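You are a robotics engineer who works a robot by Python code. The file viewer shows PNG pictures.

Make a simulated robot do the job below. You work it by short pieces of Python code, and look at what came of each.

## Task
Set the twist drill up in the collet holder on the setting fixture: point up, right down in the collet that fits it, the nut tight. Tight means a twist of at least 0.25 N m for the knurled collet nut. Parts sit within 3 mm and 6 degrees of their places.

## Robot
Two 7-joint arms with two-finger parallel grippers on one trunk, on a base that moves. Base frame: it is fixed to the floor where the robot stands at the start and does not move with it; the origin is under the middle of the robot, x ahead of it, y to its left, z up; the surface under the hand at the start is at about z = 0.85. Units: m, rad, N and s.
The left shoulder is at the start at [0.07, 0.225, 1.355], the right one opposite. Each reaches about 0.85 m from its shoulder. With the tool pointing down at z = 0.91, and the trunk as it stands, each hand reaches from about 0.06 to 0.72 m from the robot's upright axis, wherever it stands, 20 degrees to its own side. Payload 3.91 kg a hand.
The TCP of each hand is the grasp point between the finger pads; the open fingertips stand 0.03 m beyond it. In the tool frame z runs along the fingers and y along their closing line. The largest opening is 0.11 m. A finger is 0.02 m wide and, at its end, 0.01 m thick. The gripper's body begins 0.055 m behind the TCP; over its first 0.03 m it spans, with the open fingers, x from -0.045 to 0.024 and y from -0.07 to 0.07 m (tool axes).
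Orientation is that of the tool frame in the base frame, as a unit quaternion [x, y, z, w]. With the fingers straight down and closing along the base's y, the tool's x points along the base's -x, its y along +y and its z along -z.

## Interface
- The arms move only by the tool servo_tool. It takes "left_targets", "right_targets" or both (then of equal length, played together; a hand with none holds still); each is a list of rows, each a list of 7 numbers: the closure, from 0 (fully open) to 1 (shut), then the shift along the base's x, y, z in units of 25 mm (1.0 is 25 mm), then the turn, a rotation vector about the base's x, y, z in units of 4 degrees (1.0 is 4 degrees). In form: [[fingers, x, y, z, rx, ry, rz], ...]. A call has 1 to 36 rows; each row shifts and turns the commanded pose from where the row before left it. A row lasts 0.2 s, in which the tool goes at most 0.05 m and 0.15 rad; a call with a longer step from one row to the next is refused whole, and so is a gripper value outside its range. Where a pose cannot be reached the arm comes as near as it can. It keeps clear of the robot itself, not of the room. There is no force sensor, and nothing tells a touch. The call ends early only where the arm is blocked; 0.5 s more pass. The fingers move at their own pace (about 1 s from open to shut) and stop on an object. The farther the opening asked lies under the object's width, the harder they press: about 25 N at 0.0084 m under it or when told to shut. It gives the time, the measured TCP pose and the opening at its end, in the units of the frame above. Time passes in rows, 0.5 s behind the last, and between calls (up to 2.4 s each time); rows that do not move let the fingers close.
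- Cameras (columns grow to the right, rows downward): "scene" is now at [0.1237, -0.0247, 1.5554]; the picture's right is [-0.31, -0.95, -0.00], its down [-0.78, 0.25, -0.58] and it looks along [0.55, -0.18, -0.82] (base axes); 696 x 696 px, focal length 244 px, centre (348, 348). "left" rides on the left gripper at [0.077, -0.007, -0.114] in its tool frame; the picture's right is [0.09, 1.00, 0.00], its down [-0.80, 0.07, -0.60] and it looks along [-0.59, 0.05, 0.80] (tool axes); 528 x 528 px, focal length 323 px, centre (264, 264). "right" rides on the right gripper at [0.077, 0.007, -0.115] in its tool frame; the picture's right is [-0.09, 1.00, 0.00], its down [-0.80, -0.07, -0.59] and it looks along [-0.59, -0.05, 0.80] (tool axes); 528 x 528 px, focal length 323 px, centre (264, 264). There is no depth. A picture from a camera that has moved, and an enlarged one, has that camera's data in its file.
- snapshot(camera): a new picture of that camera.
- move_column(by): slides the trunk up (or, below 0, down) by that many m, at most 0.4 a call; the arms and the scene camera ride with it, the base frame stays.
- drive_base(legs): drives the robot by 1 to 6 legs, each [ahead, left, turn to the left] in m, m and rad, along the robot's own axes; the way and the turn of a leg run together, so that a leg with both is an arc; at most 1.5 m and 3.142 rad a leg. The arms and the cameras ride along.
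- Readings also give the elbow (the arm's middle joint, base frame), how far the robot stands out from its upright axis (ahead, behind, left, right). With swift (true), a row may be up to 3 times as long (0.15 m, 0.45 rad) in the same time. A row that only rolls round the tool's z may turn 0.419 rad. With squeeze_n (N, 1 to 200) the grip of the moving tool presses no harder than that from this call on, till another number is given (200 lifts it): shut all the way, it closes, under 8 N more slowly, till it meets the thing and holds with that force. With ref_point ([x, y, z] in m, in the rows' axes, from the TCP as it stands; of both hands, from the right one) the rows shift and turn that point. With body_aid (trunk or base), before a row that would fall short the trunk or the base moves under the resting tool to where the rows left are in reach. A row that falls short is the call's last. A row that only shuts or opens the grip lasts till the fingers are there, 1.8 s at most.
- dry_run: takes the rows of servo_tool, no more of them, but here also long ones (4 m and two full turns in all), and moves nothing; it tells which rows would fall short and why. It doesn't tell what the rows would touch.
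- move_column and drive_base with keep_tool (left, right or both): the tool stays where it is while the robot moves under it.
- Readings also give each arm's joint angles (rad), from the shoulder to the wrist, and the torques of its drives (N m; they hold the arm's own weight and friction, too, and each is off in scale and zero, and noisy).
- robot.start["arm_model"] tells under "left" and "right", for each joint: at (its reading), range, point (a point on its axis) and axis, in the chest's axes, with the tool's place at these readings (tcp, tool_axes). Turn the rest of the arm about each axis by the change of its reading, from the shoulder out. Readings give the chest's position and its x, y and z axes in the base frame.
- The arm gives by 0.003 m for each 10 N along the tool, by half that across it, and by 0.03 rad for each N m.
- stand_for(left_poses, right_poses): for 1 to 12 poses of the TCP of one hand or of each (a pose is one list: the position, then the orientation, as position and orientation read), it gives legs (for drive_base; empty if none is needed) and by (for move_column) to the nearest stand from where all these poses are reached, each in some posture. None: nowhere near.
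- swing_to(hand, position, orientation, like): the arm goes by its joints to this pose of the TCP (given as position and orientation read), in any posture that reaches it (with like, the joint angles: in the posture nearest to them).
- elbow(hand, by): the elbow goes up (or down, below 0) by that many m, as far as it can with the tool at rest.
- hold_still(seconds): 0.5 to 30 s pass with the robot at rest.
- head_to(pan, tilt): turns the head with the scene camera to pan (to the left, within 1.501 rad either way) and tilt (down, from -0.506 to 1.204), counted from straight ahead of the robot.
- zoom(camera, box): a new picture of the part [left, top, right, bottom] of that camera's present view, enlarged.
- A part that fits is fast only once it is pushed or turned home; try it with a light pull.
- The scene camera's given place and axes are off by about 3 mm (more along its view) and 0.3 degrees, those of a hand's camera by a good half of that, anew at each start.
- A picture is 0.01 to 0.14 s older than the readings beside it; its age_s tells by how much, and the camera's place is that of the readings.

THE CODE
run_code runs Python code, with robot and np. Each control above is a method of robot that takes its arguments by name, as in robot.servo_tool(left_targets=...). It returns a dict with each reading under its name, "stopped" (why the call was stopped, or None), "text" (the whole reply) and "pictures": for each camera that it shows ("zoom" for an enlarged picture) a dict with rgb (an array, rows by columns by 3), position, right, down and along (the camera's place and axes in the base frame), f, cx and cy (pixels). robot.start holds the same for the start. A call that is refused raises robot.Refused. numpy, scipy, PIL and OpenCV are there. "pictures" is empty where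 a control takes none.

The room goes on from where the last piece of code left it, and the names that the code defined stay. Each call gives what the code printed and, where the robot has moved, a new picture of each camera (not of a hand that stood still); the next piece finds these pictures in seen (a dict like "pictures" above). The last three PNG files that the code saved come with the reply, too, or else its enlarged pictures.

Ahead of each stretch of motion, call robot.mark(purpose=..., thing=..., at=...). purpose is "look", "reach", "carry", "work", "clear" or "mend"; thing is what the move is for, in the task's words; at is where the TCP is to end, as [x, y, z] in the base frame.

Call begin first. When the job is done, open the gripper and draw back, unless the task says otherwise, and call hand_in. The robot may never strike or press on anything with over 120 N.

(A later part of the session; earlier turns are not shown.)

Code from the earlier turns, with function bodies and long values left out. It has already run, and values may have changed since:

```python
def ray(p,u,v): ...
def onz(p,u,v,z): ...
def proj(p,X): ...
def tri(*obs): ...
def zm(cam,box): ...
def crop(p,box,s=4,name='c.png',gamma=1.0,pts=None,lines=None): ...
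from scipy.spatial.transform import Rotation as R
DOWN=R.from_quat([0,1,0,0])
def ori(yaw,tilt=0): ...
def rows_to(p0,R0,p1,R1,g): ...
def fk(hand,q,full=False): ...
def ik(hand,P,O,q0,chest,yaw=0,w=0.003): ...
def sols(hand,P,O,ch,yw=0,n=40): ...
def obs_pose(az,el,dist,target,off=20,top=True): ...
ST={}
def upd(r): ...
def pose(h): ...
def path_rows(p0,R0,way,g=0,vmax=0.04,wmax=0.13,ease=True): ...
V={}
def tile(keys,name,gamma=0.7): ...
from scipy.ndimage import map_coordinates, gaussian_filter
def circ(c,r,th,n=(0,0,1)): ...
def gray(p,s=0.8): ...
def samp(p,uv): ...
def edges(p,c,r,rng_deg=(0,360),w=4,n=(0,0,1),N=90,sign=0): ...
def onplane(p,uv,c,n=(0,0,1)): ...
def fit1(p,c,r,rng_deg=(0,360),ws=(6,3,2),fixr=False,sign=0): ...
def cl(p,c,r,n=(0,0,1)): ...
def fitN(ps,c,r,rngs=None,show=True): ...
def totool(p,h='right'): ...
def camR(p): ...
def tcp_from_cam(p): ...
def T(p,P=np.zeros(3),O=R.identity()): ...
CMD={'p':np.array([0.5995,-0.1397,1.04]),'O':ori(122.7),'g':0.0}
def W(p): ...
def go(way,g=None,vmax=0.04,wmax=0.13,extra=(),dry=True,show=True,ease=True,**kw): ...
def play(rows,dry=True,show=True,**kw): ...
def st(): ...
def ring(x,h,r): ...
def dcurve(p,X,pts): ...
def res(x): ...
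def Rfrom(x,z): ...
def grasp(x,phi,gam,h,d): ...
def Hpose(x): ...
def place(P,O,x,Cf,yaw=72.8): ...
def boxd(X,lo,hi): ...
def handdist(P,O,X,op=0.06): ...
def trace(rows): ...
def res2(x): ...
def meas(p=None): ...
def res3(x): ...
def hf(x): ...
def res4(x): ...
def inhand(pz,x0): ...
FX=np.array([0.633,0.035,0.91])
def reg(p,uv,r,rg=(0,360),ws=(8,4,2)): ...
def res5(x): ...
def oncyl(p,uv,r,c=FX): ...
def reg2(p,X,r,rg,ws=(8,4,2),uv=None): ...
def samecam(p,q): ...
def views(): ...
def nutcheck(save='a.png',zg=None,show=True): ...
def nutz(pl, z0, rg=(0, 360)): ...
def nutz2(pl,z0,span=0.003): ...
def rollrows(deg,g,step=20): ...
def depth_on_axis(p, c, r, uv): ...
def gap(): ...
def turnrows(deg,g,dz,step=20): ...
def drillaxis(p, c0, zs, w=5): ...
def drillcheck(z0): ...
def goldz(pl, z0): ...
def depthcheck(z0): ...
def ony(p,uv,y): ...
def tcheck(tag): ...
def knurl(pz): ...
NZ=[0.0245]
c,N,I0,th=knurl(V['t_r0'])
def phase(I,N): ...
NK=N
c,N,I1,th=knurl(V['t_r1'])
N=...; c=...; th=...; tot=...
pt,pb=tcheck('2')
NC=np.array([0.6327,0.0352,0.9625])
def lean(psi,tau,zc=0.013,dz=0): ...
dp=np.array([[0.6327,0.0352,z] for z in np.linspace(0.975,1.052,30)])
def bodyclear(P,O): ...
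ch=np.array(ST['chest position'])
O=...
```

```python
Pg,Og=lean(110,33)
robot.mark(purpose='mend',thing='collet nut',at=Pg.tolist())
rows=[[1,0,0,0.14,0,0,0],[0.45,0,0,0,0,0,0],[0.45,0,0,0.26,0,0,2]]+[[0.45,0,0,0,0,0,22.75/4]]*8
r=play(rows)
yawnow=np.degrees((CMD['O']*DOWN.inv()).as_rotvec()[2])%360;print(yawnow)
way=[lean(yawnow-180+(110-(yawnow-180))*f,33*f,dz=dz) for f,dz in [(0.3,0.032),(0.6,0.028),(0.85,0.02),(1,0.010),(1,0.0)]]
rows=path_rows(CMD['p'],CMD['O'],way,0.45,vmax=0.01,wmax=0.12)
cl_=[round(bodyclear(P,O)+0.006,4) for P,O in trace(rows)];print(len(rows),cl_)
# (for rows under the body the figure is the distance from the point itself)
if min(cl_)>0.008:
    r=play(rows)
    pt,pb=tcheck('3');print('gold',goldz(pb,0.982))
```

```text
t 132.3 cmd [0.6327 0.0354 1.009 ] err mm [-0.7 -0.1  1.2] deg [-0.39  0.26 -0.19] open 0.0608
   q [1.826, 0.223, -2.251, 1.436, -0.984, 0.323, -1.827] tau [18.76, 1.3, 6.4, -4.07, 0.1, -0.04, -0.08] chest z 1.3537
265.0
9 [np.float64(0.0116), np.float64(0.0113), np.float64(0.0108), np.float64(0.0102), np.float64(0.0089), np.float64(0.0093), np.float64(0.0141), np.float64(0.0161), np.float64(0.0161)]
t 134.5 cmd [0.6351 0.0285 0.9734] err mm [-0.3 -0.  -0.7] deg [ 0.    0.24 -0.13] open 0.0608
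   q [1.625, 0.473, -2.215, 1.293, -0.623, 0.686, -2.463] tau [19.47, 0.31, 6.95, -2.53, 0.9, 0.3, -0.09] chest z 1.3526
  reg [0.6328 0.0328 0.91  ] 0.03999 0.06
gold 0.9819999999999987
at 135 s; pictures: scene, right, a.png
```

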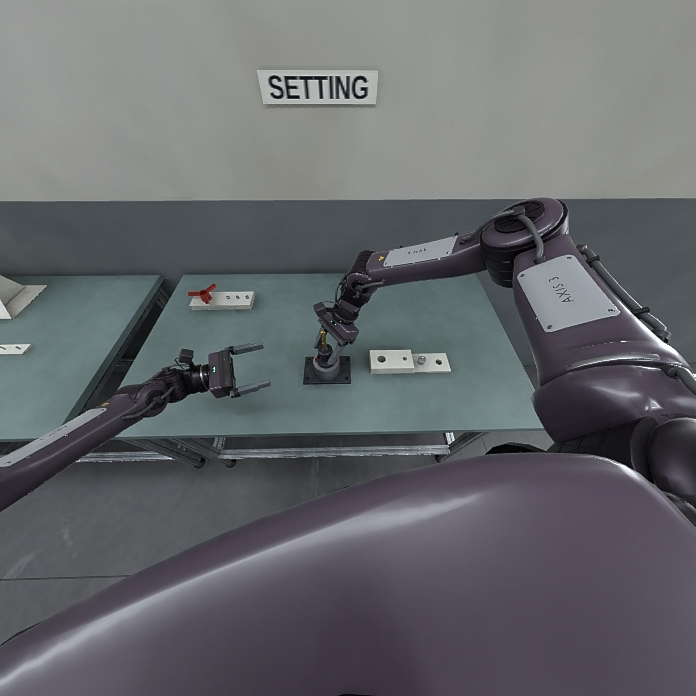

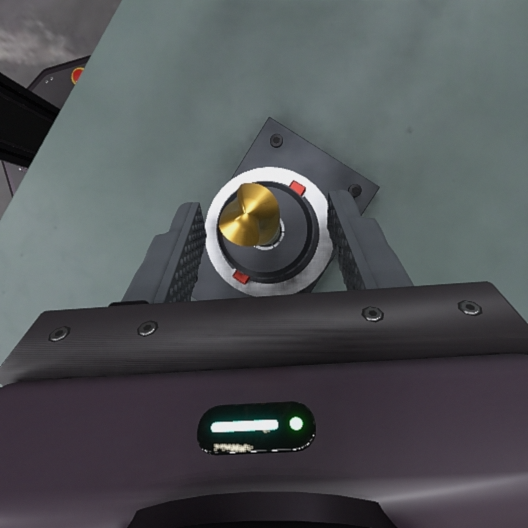

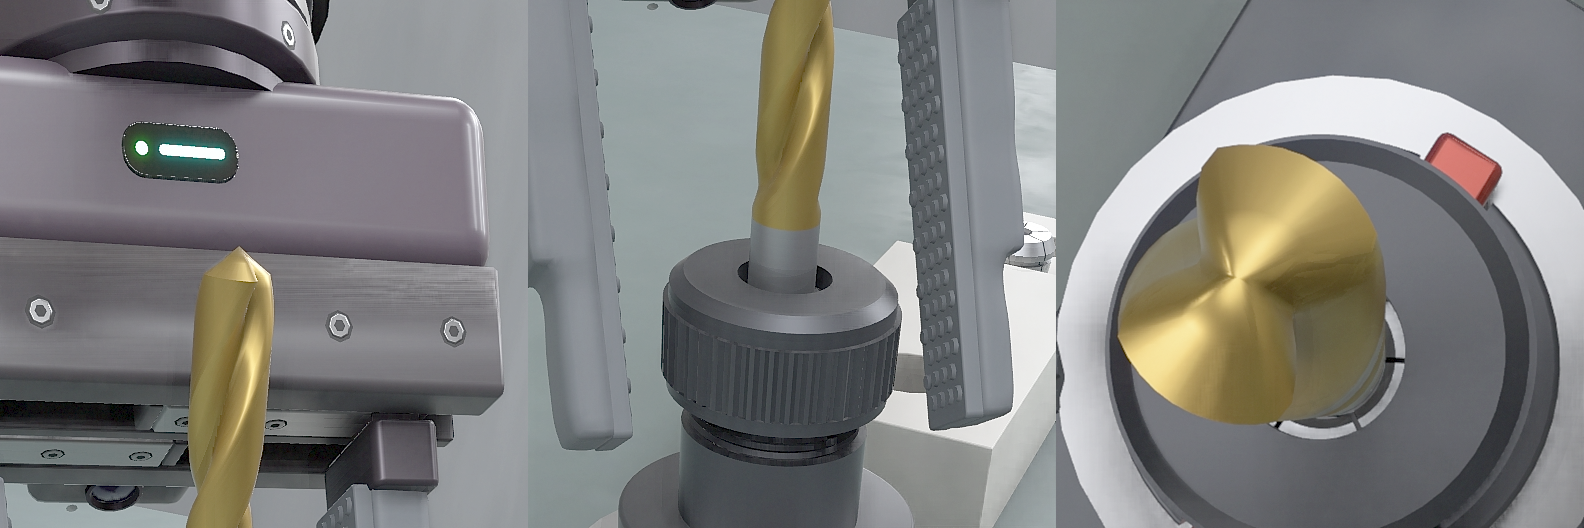

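```python
p=T(zm('right',[205,175,335,305]),CMD['p'],CMD['O'])
c,rr,e=fit1(p,[0.6327,0.0352,0.9735],0.018,(150,380),ws=(10,4,2));print('nut top in cmd frame',c,rr,e)
def knurlW(azs):
    l0=reg2(zm('left',[200,130,310,240]),FX,0.04,(10,170),ws=(14,5,2));pb=samecam(zm('left',[208,118,296,206]),l0)
    th=np.radians(np.arange(azs[0],azs[1],0.1));I=0
    for z in np.arange(0.957,0.965,0.001): I=I+samp(pb,proj(pb,circ([0.6329,0.035,z],0.0212,th))).sum(1)
    I=I-gaussian_filter(I,60);return th,I,pb
th,I,pb=knurlW((55,130))
amp=[abs(np.sum(I*np.exp(-1j*N*th)*np.hanning(len(th)))) for N in range(28,48)];print(np.round(amp))
def ph(th,I,N): return (-np.degrees(np.angle(np.sum(I*np.exp(-1j*N*th)*np.hanning(len(th)))))/N)%(360/N)
crop(pb,(100,150,440,420),2.8,'a.png',0.5,lines=[cl(pb,[0.6329,0.035,0.961],0.0212)])
```

```text
nut top in cmd frame [0.6327 0.036  0.9735] 0.01818230858509058 0.018322737073254297
  reg [0.6328 0.0328 0.91  ] 0.04 0.058
[187. 207. 206. 187. 169. 192. 271. 379. 489. 583. 650. 681. 676. 640. 580. 507. 428. 352. 282. 223.]
at 135 s; pictures: a.png
```

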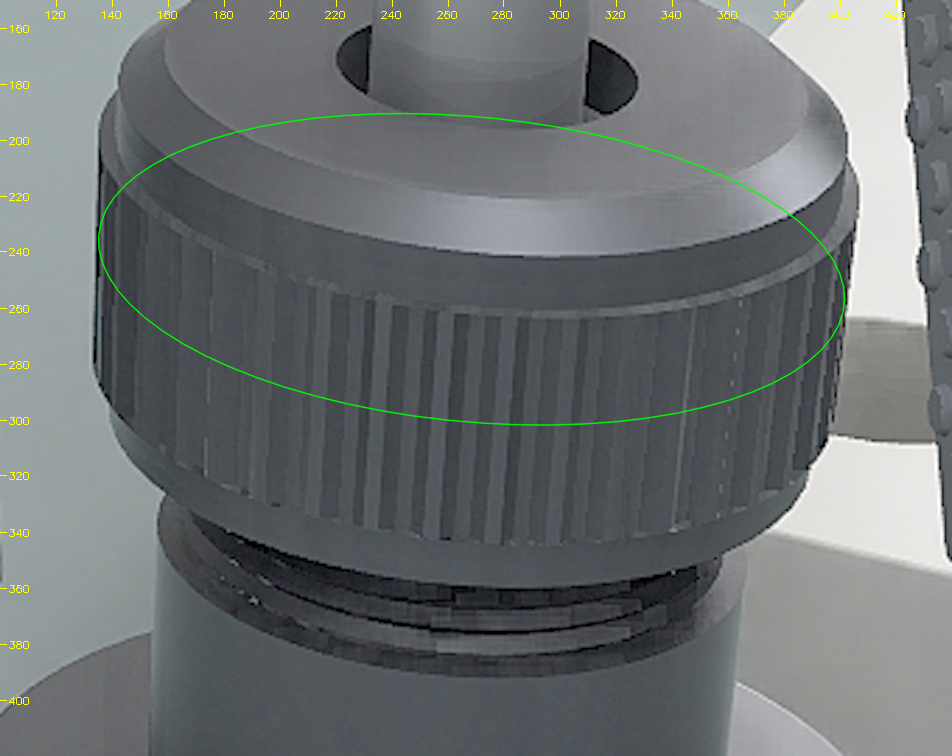

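```python
NC=np.array([0.6327,0.0357,0.9625])
robot.mark(purpose='work',thing='collet nut',at=lean(60,33)[0].tolist())
r=go([lean(110,33)],g=0.55,ease=False,extra=[1.0])
th,I,pb=knurlW((60,125));ph0=ph(th,I,40);print('phase',ph0)
psi=110
def step(d):
    global psi,ph0
    n=int(np.ceil(d/7));rows=[];P,O=CMD['p'],CMD['O']
    for k in range(1,n+1):
        P1,O1=lean(psi-d*k/n,33);rows.append(rows_to(P,O,P1,O1,1.0));P,O=P1,O1
    play(rows);psi-=d
    f=psi-90   # azimuth of one finger; look beside it
    azs=(60,125) if not(25<f%180<150) else ((f%180+30,150) if f%180<90 else (35,f%180-30))
    th,I,pb=knurlW(azs);p1=ph(th,I,40);slip=((p1-(ph0-d))+4.5)%9-4.5;ph0=p1
    tau=ST['right_joint torques'][6];print('   psi',psi,'tau7',tau,'slip',round(slip,2));V['last']=pb
    return tau,slip
for i in range(4):
    tau,slip=step(13.5)
    if tau>0.15 or tau<-0.35 or abs(slip)>2 or ST['right_opening']<0.038: break
pt,pb=tcheck('4')
```

```text
t 136.0 cmd [0.6351 0.029  0.9734] err mm [-0.2 -0.5 -0.4] deg [-0.18  0.23 -0.22] open 0.0406
   q [1.627, 0.475, -2.215, 1.297, -0.625, 0.684, -2.461] tau [18.87, 0.22, 7.22, -1.56, 0.67, 0.93, -0.12] chest z 1.3508
  reg [0.6327 0.0329 0.91  ] 0.03995 0.06
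phase 7.109681327817485
t 136.8 cmd [0.6335 0.0287 0.9734] err mm [ 0.9 -1.1 -0. ] deg [-0.1   0.22  0.16] open 0.0406
   q [1.592, 0.586, -2.128, 1.421, -0.604, 0.497, -2.271] tau [18.36, -0.16, 7.94, -0.52, 0.94, 0.55, -0.06] chest z 1.3528
  reg [0.6335 0.0343 0.91  ] 0.0399 0.07
   psi 96.5 tau7 -0.06 slip -0.38
t 137.6 cmd [0.6318 0.0287 0.9734] err mm [ 0.4 -1.8 -0.4] deg [-0.17  0.29  0.07] open 0.0406
   q [1.553, 0.679, -2.061, 1.541, -0.576, 0.304, -2.077] tau [18.07, 1.05, 8.47, -0.47, 1.19, 0.3, -0.02] chest z 1.3528
  reg [0.6334 0.0343 0.91  ] 0.03987 0.066
   psi 83.0 tau7 -0.02 slip -0.31
t 138.3 cmd [0.6302 0.0291 0.9734] err mm [ 1.2 -1.2  0.4] deg [-0.16  0.17  0.23] open 0.0406
   q [1.515, 0.738, -2.011, 1.642, -0.553, 0.108, -1.883] tau [18.08, 0.11, 9.66, -0.28, 1.6, 0.05, 0.11] chest z 1.3529
  reg [0.6334 0.0342 0.91  ] 0.03985 0.066
   psi 69.5 tau7 0.11 slip 0.18
t 139.1 cmd [0.6287 0.0298 0.9734] err mm [ 0.4  0.2 -0.2] deg [-0.21  0.25  0.09] open 0.0406
   q [1.477, 0.77, -1.969, 1.73, -0.546, -0.096, -1.677] tau [17.14, 1.05, 9.7, 0.3, 2.08, -0.09, 0.06] chest z 1.353
  reg [0.6334 0.0344 0.91  ] 0.03985 0.064
   psi 56.0 tau7 0.06 slip -0.59
  reg [0.6334 0.0344 0.91  ] 0.03984 0.062
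at 139 s; pictures: scene, right, a.png
```

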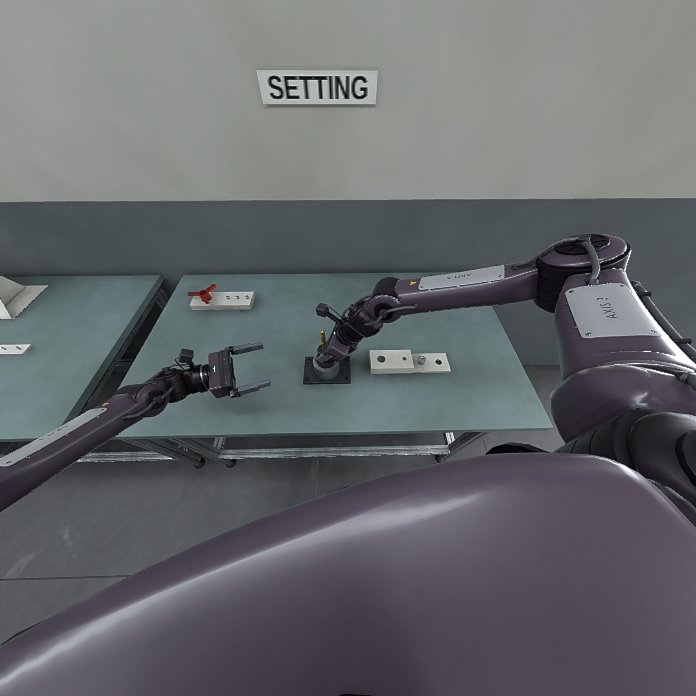

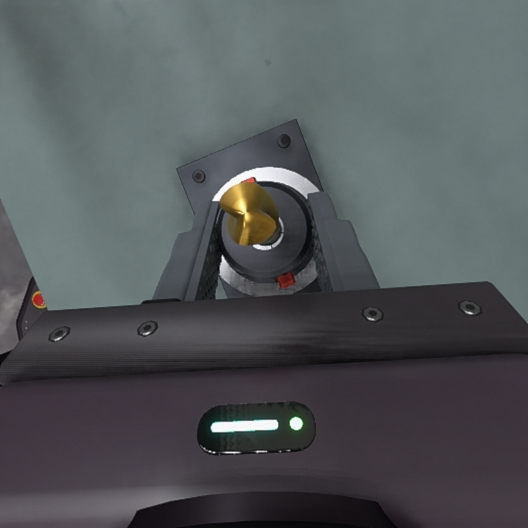

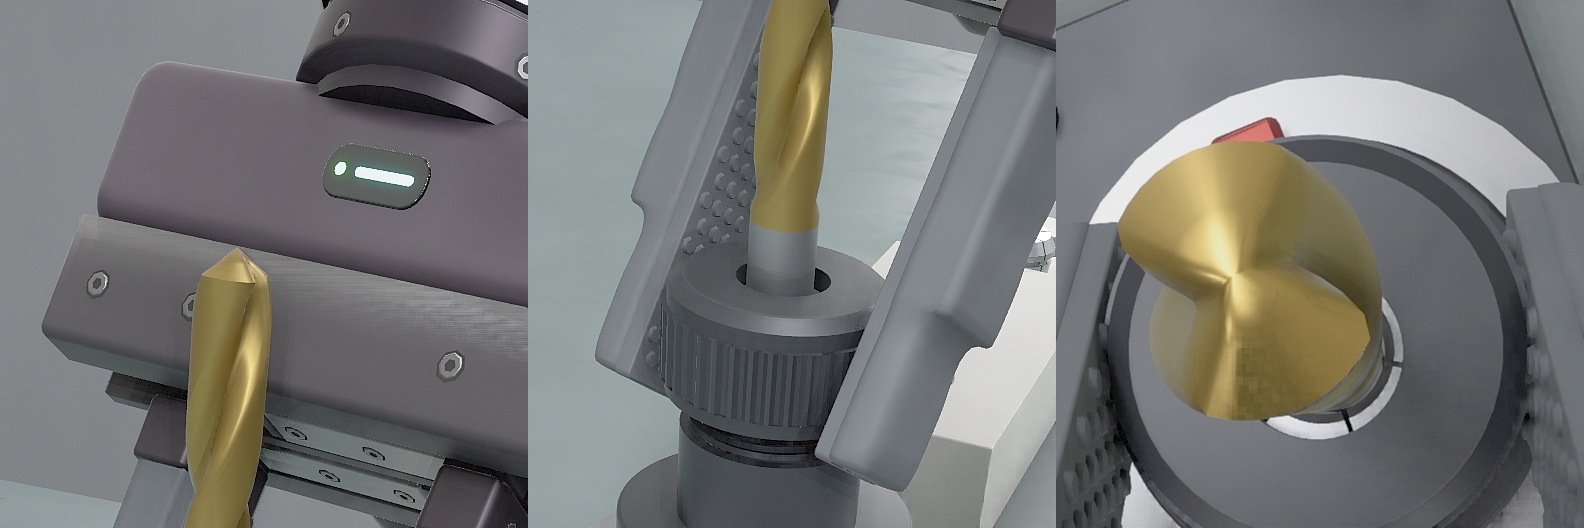

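```python
for i in range(4):
    tau,slip=step(13.5)
    if tau>0.33 or abs(slip)>2.5 or ST['right_opening']<0.038: break
pt,pb=tcheck('5');tile(['last'],'b.png',0.5)
```

```text
t 139.9 cmd [0.6275 0.0309 0.9734] err mm [-0.1 -2.3  1.1] deg [-0.05  0.13  0.47] open 0.0406
   q [1.442, 0.775, -1.934, 1.792, -0.559, -0.29, -1.47] tau [16.65, 1.04, 8.98, -0.18, 1.67, -0.2, 0.26] chest z 1.3525
  reg [0.6334 0.0341 0.91  ] 0.03989 0.062
   psi 42.5 tau7 0.26 slip 0.53
t 140.7 cmd [0.6265 0.0323 0.9734] err mm [-0.8 -0.4 -1.1] deg [0.1  0.09 0.76] open 0.0406
   q [1.408, 0.742, -1.894, 1.824, -0.623, -0.476, -1.229] tau [16.78, 1.46, 9.92, -0.33, 1.61, -0.72, 0.27] chest z 1.3525
  reg [0.6334 0.0341 0.91  ] 0.03989 0.062
   psi 29.0 tau7 0.27 slip 0.33
t 141.6 cmd [0.6259 0.0338 0.9734] err mm [-1.  -0.7 -0.4] deg [-0.02  0.38  0.58] open 0.0406
   q [1.388, 0.67, -1.855, 1.822, -0.754, -0.635, -0.923] tau [17.25, 0.97, 9.93, -0.23, 1.52, -0.95, 0.28] chest z 1.3522
  reg [0.6333 0.0339 0.91  ] 0.03991 0.055
   psi 15.5 tau7 0.28 slip 0.24
t 142.4 cmd [0.6256 0.0355 0.9734] err mm [ 0.5 -0.9 -0.3] deg [0.05 0.34 0.65] open 0.0409
   q [1.337, 0.581, -1.777, 1.782, -0.956, -0.764, -0.599] tau [16.69, 0.3, 9.36, 0.75, 1.04, -0.73, 0.34] chest z 1.3522
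  reg [0.6333 0.034  0.91  ] 0.03988 0.07
   psi 2.0 tau7 0.34 slip 0.93
  reg [0.6333 0.034  0.91  ] 0.03988 0.069
at 142 s; pictures: scene, right, a.png, b.png
```

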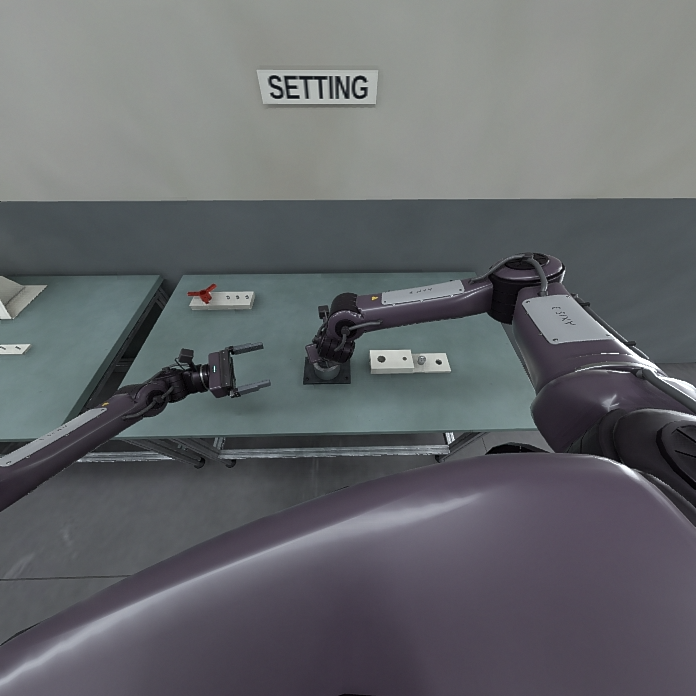

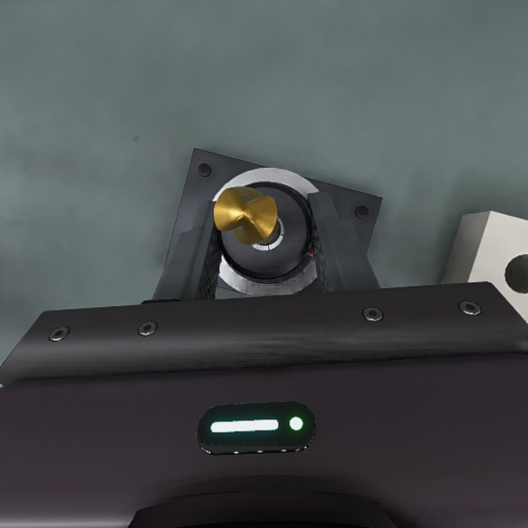

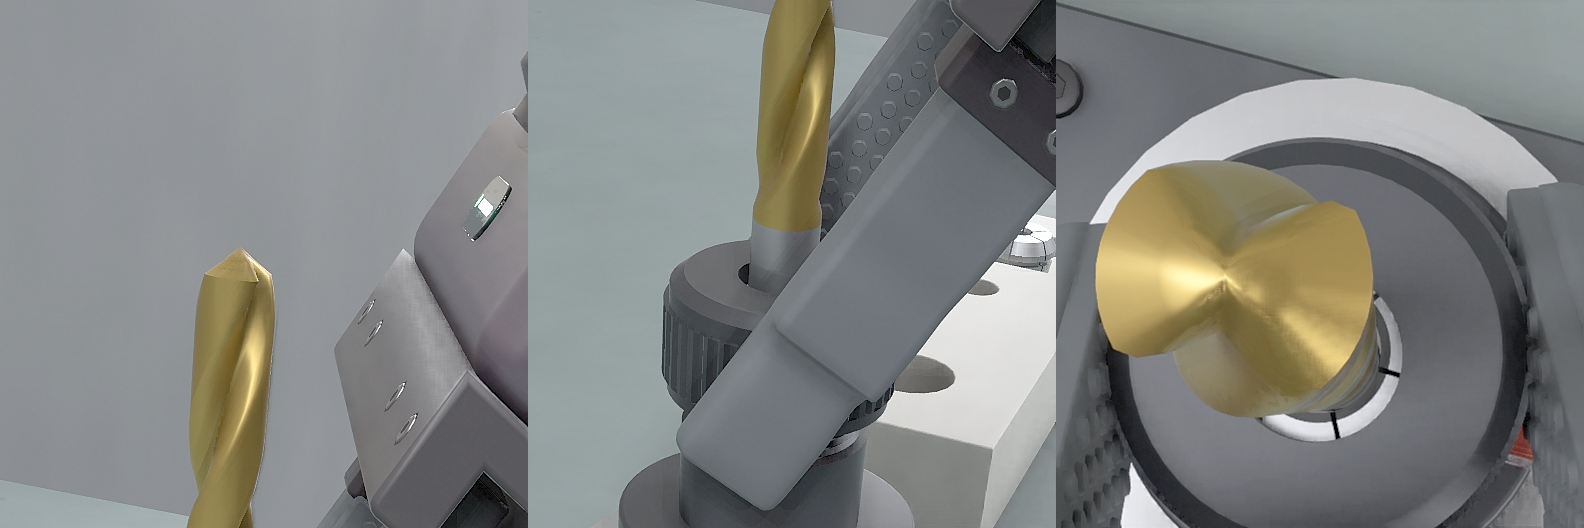

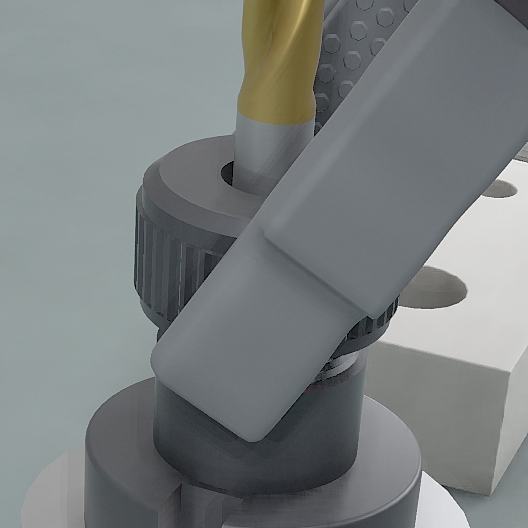

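```python
tau,slip=step(13.5)
print('twist about the nut axis ~',round((tau+0.11)/np.cos(np.radians(33)),2),'N m')
tile(['last'],'b.png',0.5)
```

```text
t 143.1 cmd [0.6258 0.0371 0.9734] err mm [-1.5 -0.1  1.7] deg [0.03 0.21 0.97] open 0.0417
   q [1.285, 0.471, -1.693, 1.698, -1.201, -0.85, -0.262] tau [17.27, 0.27, 9.17, 0.72, 0.9, -0.74, 0.38] chest z 1.3516
  reg [0.6323 0.0328 0.91  ] 0.0399 0.067
   psi -11.5 tau7 0.38 slip -0.18
twist about the nut axis ~ 0.58 N m
at 143 s; pictures: scene, right, b.png
```

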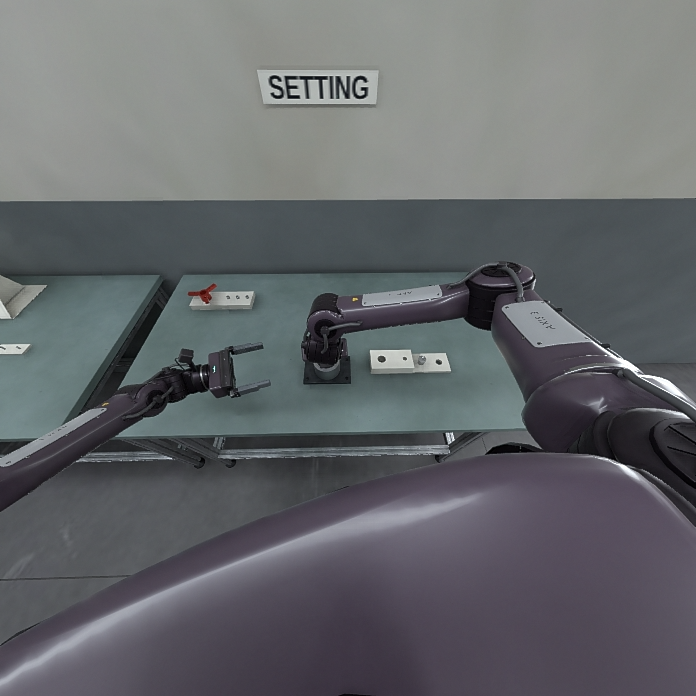

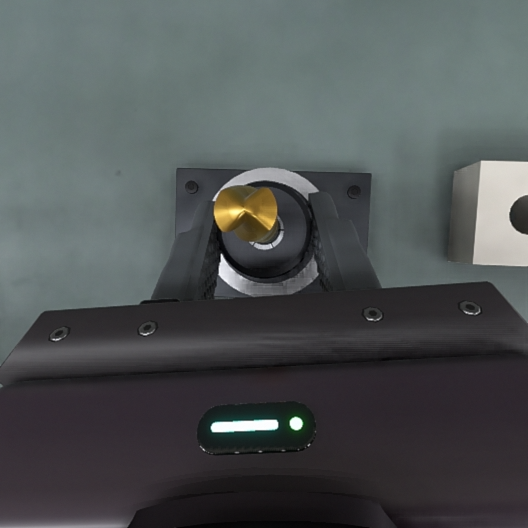

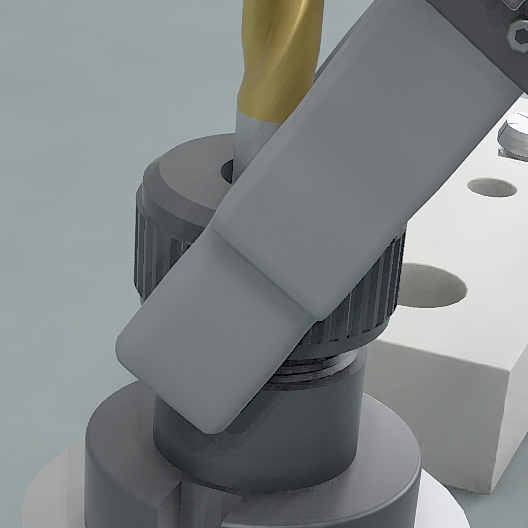

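```python
P0=CMD['p'].copy();O=CMD['O']
way=[(P0+[-0.05,0.009,0.035],O),(P0+[-0.085,0.005,0.06],O),(P0+[-0.11,-0.05,0.09],R.from_euler('z',12,degrees=True)*O)]
rows=[[0.3,0,0,0,0,0,0]]+path_rows(P0,O,way,[0.3,0.0,0.0],vmax=0.025)
print([round(min(bodyclear(P,O_),9),3) for P,O_ in trace(rows)])
robot.mark(purpose='clear',thing='collet nut',at=way[-1][0].tolist())
r=play(rows)
l0=reg2(zm('left',[200,130,310,240]),FX,0.04,(10,170),ws=(14,5,2))
pt=samecam(zm('left',[215,0,315,100]),l0);pb=samecam(zm('left',[205,95,305,195]),l0)
print('gold',goldz(pb,0.982),'(at the stop: 0.9822)')
V['f1']=zm('left',[140,20,380,260]);V['f2']=zm('scene',[290,300,406,416]);V['f3']=zm('scene',[170,250,500,440]);V['f0']=l0
tile(['f1','f0'],'a.png',0.65);tile(['f2','f3'],'b.png',0.75) if V['f2']['rgb'].shape[0]==V['f3']['rgb'].shape[0] else (tile(['f2'],'b.png',0.75),tile(['f3'],'c.png',0.9))
```

```text
[np.float64(0.01), np.float64(0.02), np.float64(0.041), np.float64(0.063), np.float64(0.085), np.float64(0.105), np.float64(0.117), np.float64(0.131), np.float64(0.139)]
t 145.8 cmd [ 0.5158 -0.0129  1.0634] err mm [ 0.1 -0.1 -0.1] deg [0.09 0.23 0.  ] open 0.1096
   q [1.782, 0.695, -2.028, 2.334, -1.229, -0.677, 0.009] tau [12.83, -0.1, 6.62, -0.6, 0.07, -0.51, -0.1] chest z 1.3555
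  reg [0.6323 0.0337 0.91  ] 0.03991 0.065
gold 0.9819999999999987 (at the stop: 0.9822)
at 146 s; pictures: scene, right, a.png, b.png
```

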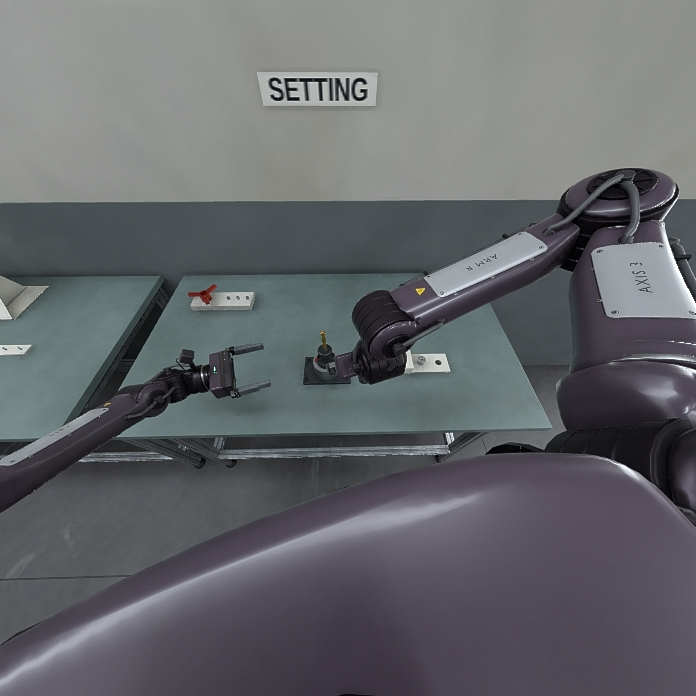

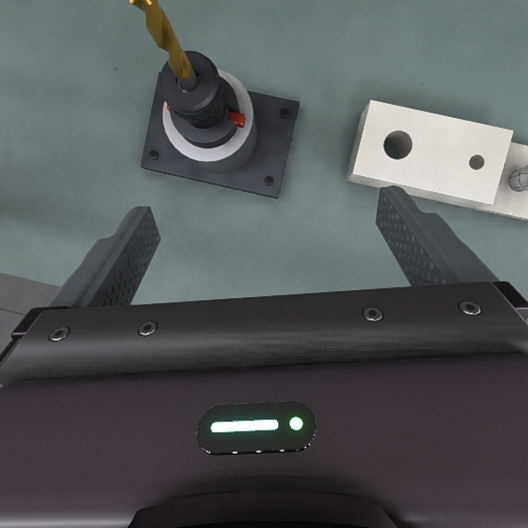

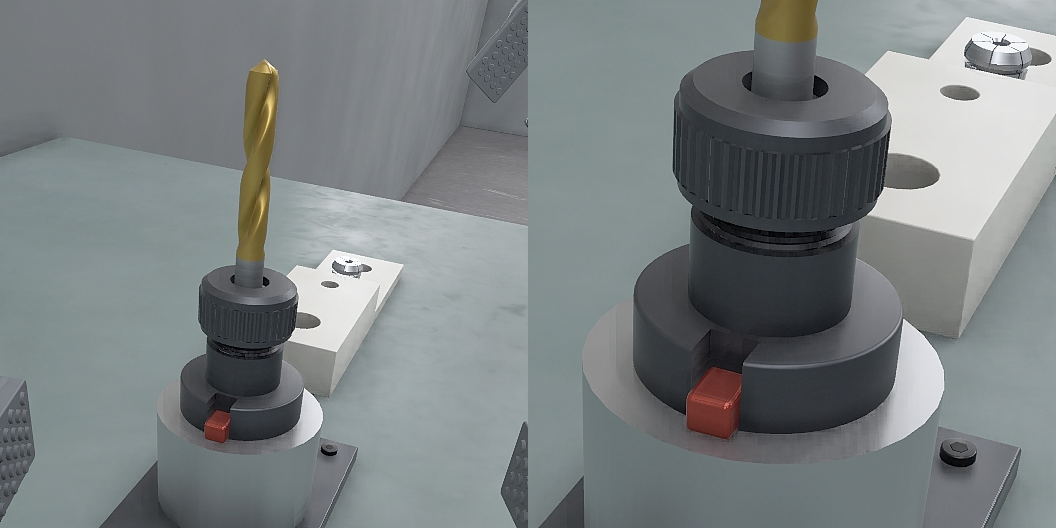

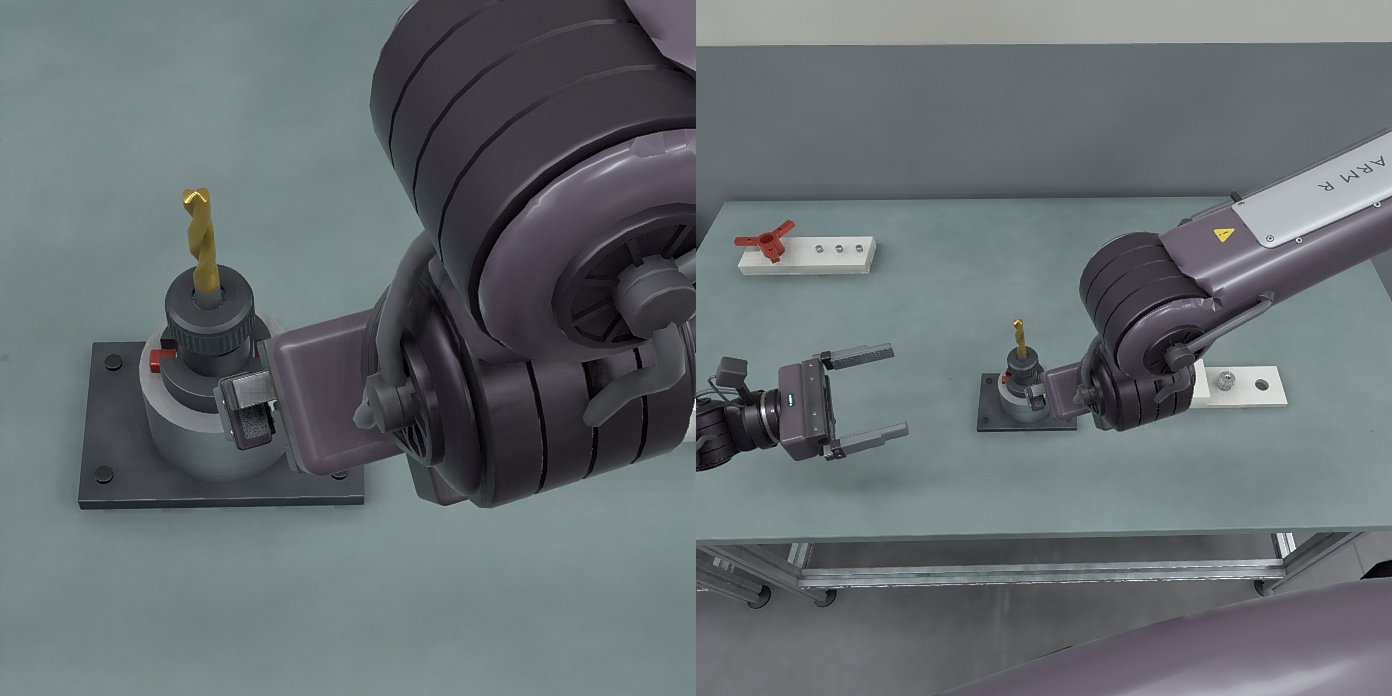

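```python
for nm,p in [('before tightening',V['t_nut3']),('gripped, near the end',V['t_nut4']),('now',pb)]:
    c,rr,e=fit1(p,[0.633,0.035,0.972],0.0084,(15,165),ws=(6,3,2));o,d=ray(p,*proj(p,c+[0,rr,0]));print(nm,(o+d*(0.035+0.0084-o[1])/d[1]).round(5),round(e,3))
tile(['f0'],'a.png',0.6)
```

```text
before tightening [0.6329 0.0434 0.972 ] 0.044
gripped, near the end [0.633  0.0434 0.9718] 0.061
now [0.6329 0.0434 0.9718] 0.06
at 146 s; pictures: a.png
```

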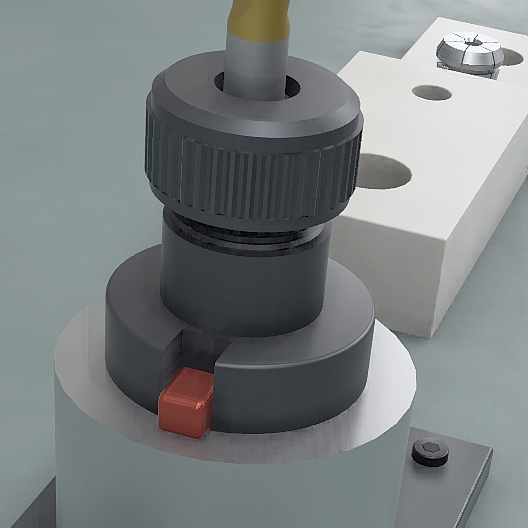

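```python
def edgez(p,r,z0,azs,span=0.0015):
    zs=np.arange(z0-span,z0+span,0.00002);th=np.radians(np.arange(*azs,1.0));sc=[]
    for z in zs:
        a=samp(p,proj(p,circ([0.6329,0.035,z+0.0001],r,th)));b=samp(p,proj(p,circ([0.6329,0.035,z-0.0001],r,th)));sc.append(abs((a-b).sum(1).mean()))
    return zs[np.argmax(sc)]
now=samecam(zm('left',[208,118,296,206]),l0)
for nm,p in [('drill in, nut loose',V['t_nut0']),('psi110',V['t_nut3']),('psi56',V['t_nut4']),('now',pb)]:
    a=edgez(p,0.0203,0.9700,(70,105));b=edgez(p,0.0175,0.9440,(70,105),0.001);c=edgez(p,0.018,0.9722,(70,105),0.0012);print(nm,round(a,5),round(b,5),round(c,5),'diff mm',round((a-b)*1e3,2),round((c-b)*1e3,2))
def prof(p,azs):
    th=np.radians(np.arange(azs[0],azs[1],0.1));I=0
    for z in np.arange(0.956,0.961,0.001): I=I+samp(p,proj(p,circ([0.6329,0.035,z],0.0212,th))).sum(1)
    return th,I-gaussian_filter(I,60)
for azs in [(122,158),(25,45)]:
    print(azs,[round(ph(*prof(p,azs),40),2) for p in (V['last'],now)])
V['now']=now;tile(['last','now'],'a.png',0.5)
```

```text
drill in, nut loose 0.97086 0.94428 0.97292 diff mm 26.58 28.64
psi110 0.97002 0.94416 0.97214 diff mm 25.86 27.98
psi56 0.96986 0.94408 0.97194 diff mm 25.78 27.86
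now 0.96974 0.94408 0.97184 diff mm 25.66 27.76
(122, 158) [np.float64(3.02), np.float64(2.69)]
(25, 45) [np.float64(1.05), np.float64(0.21)]
at 146 s; pictures: a.png
```

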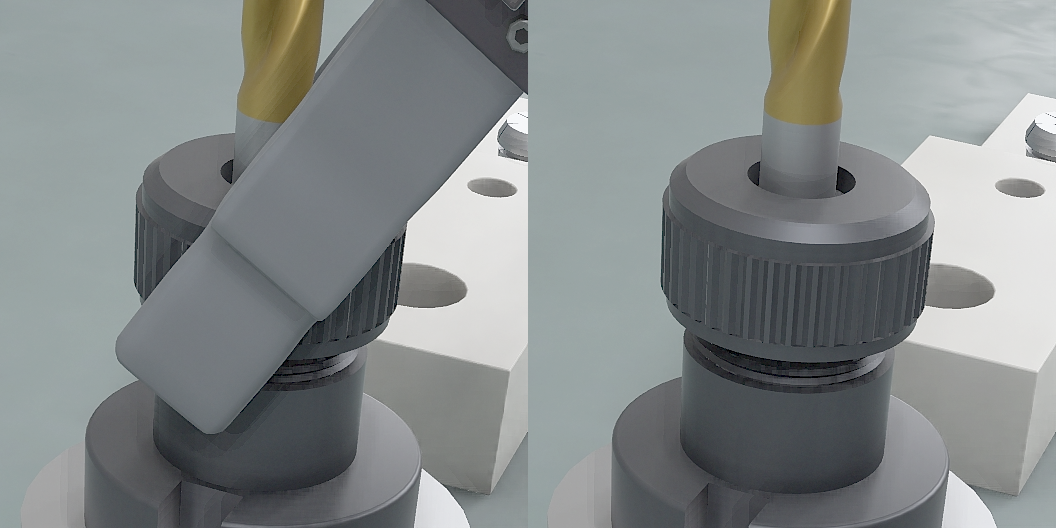

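Request:
hand_in()

```text
Handed in.
```

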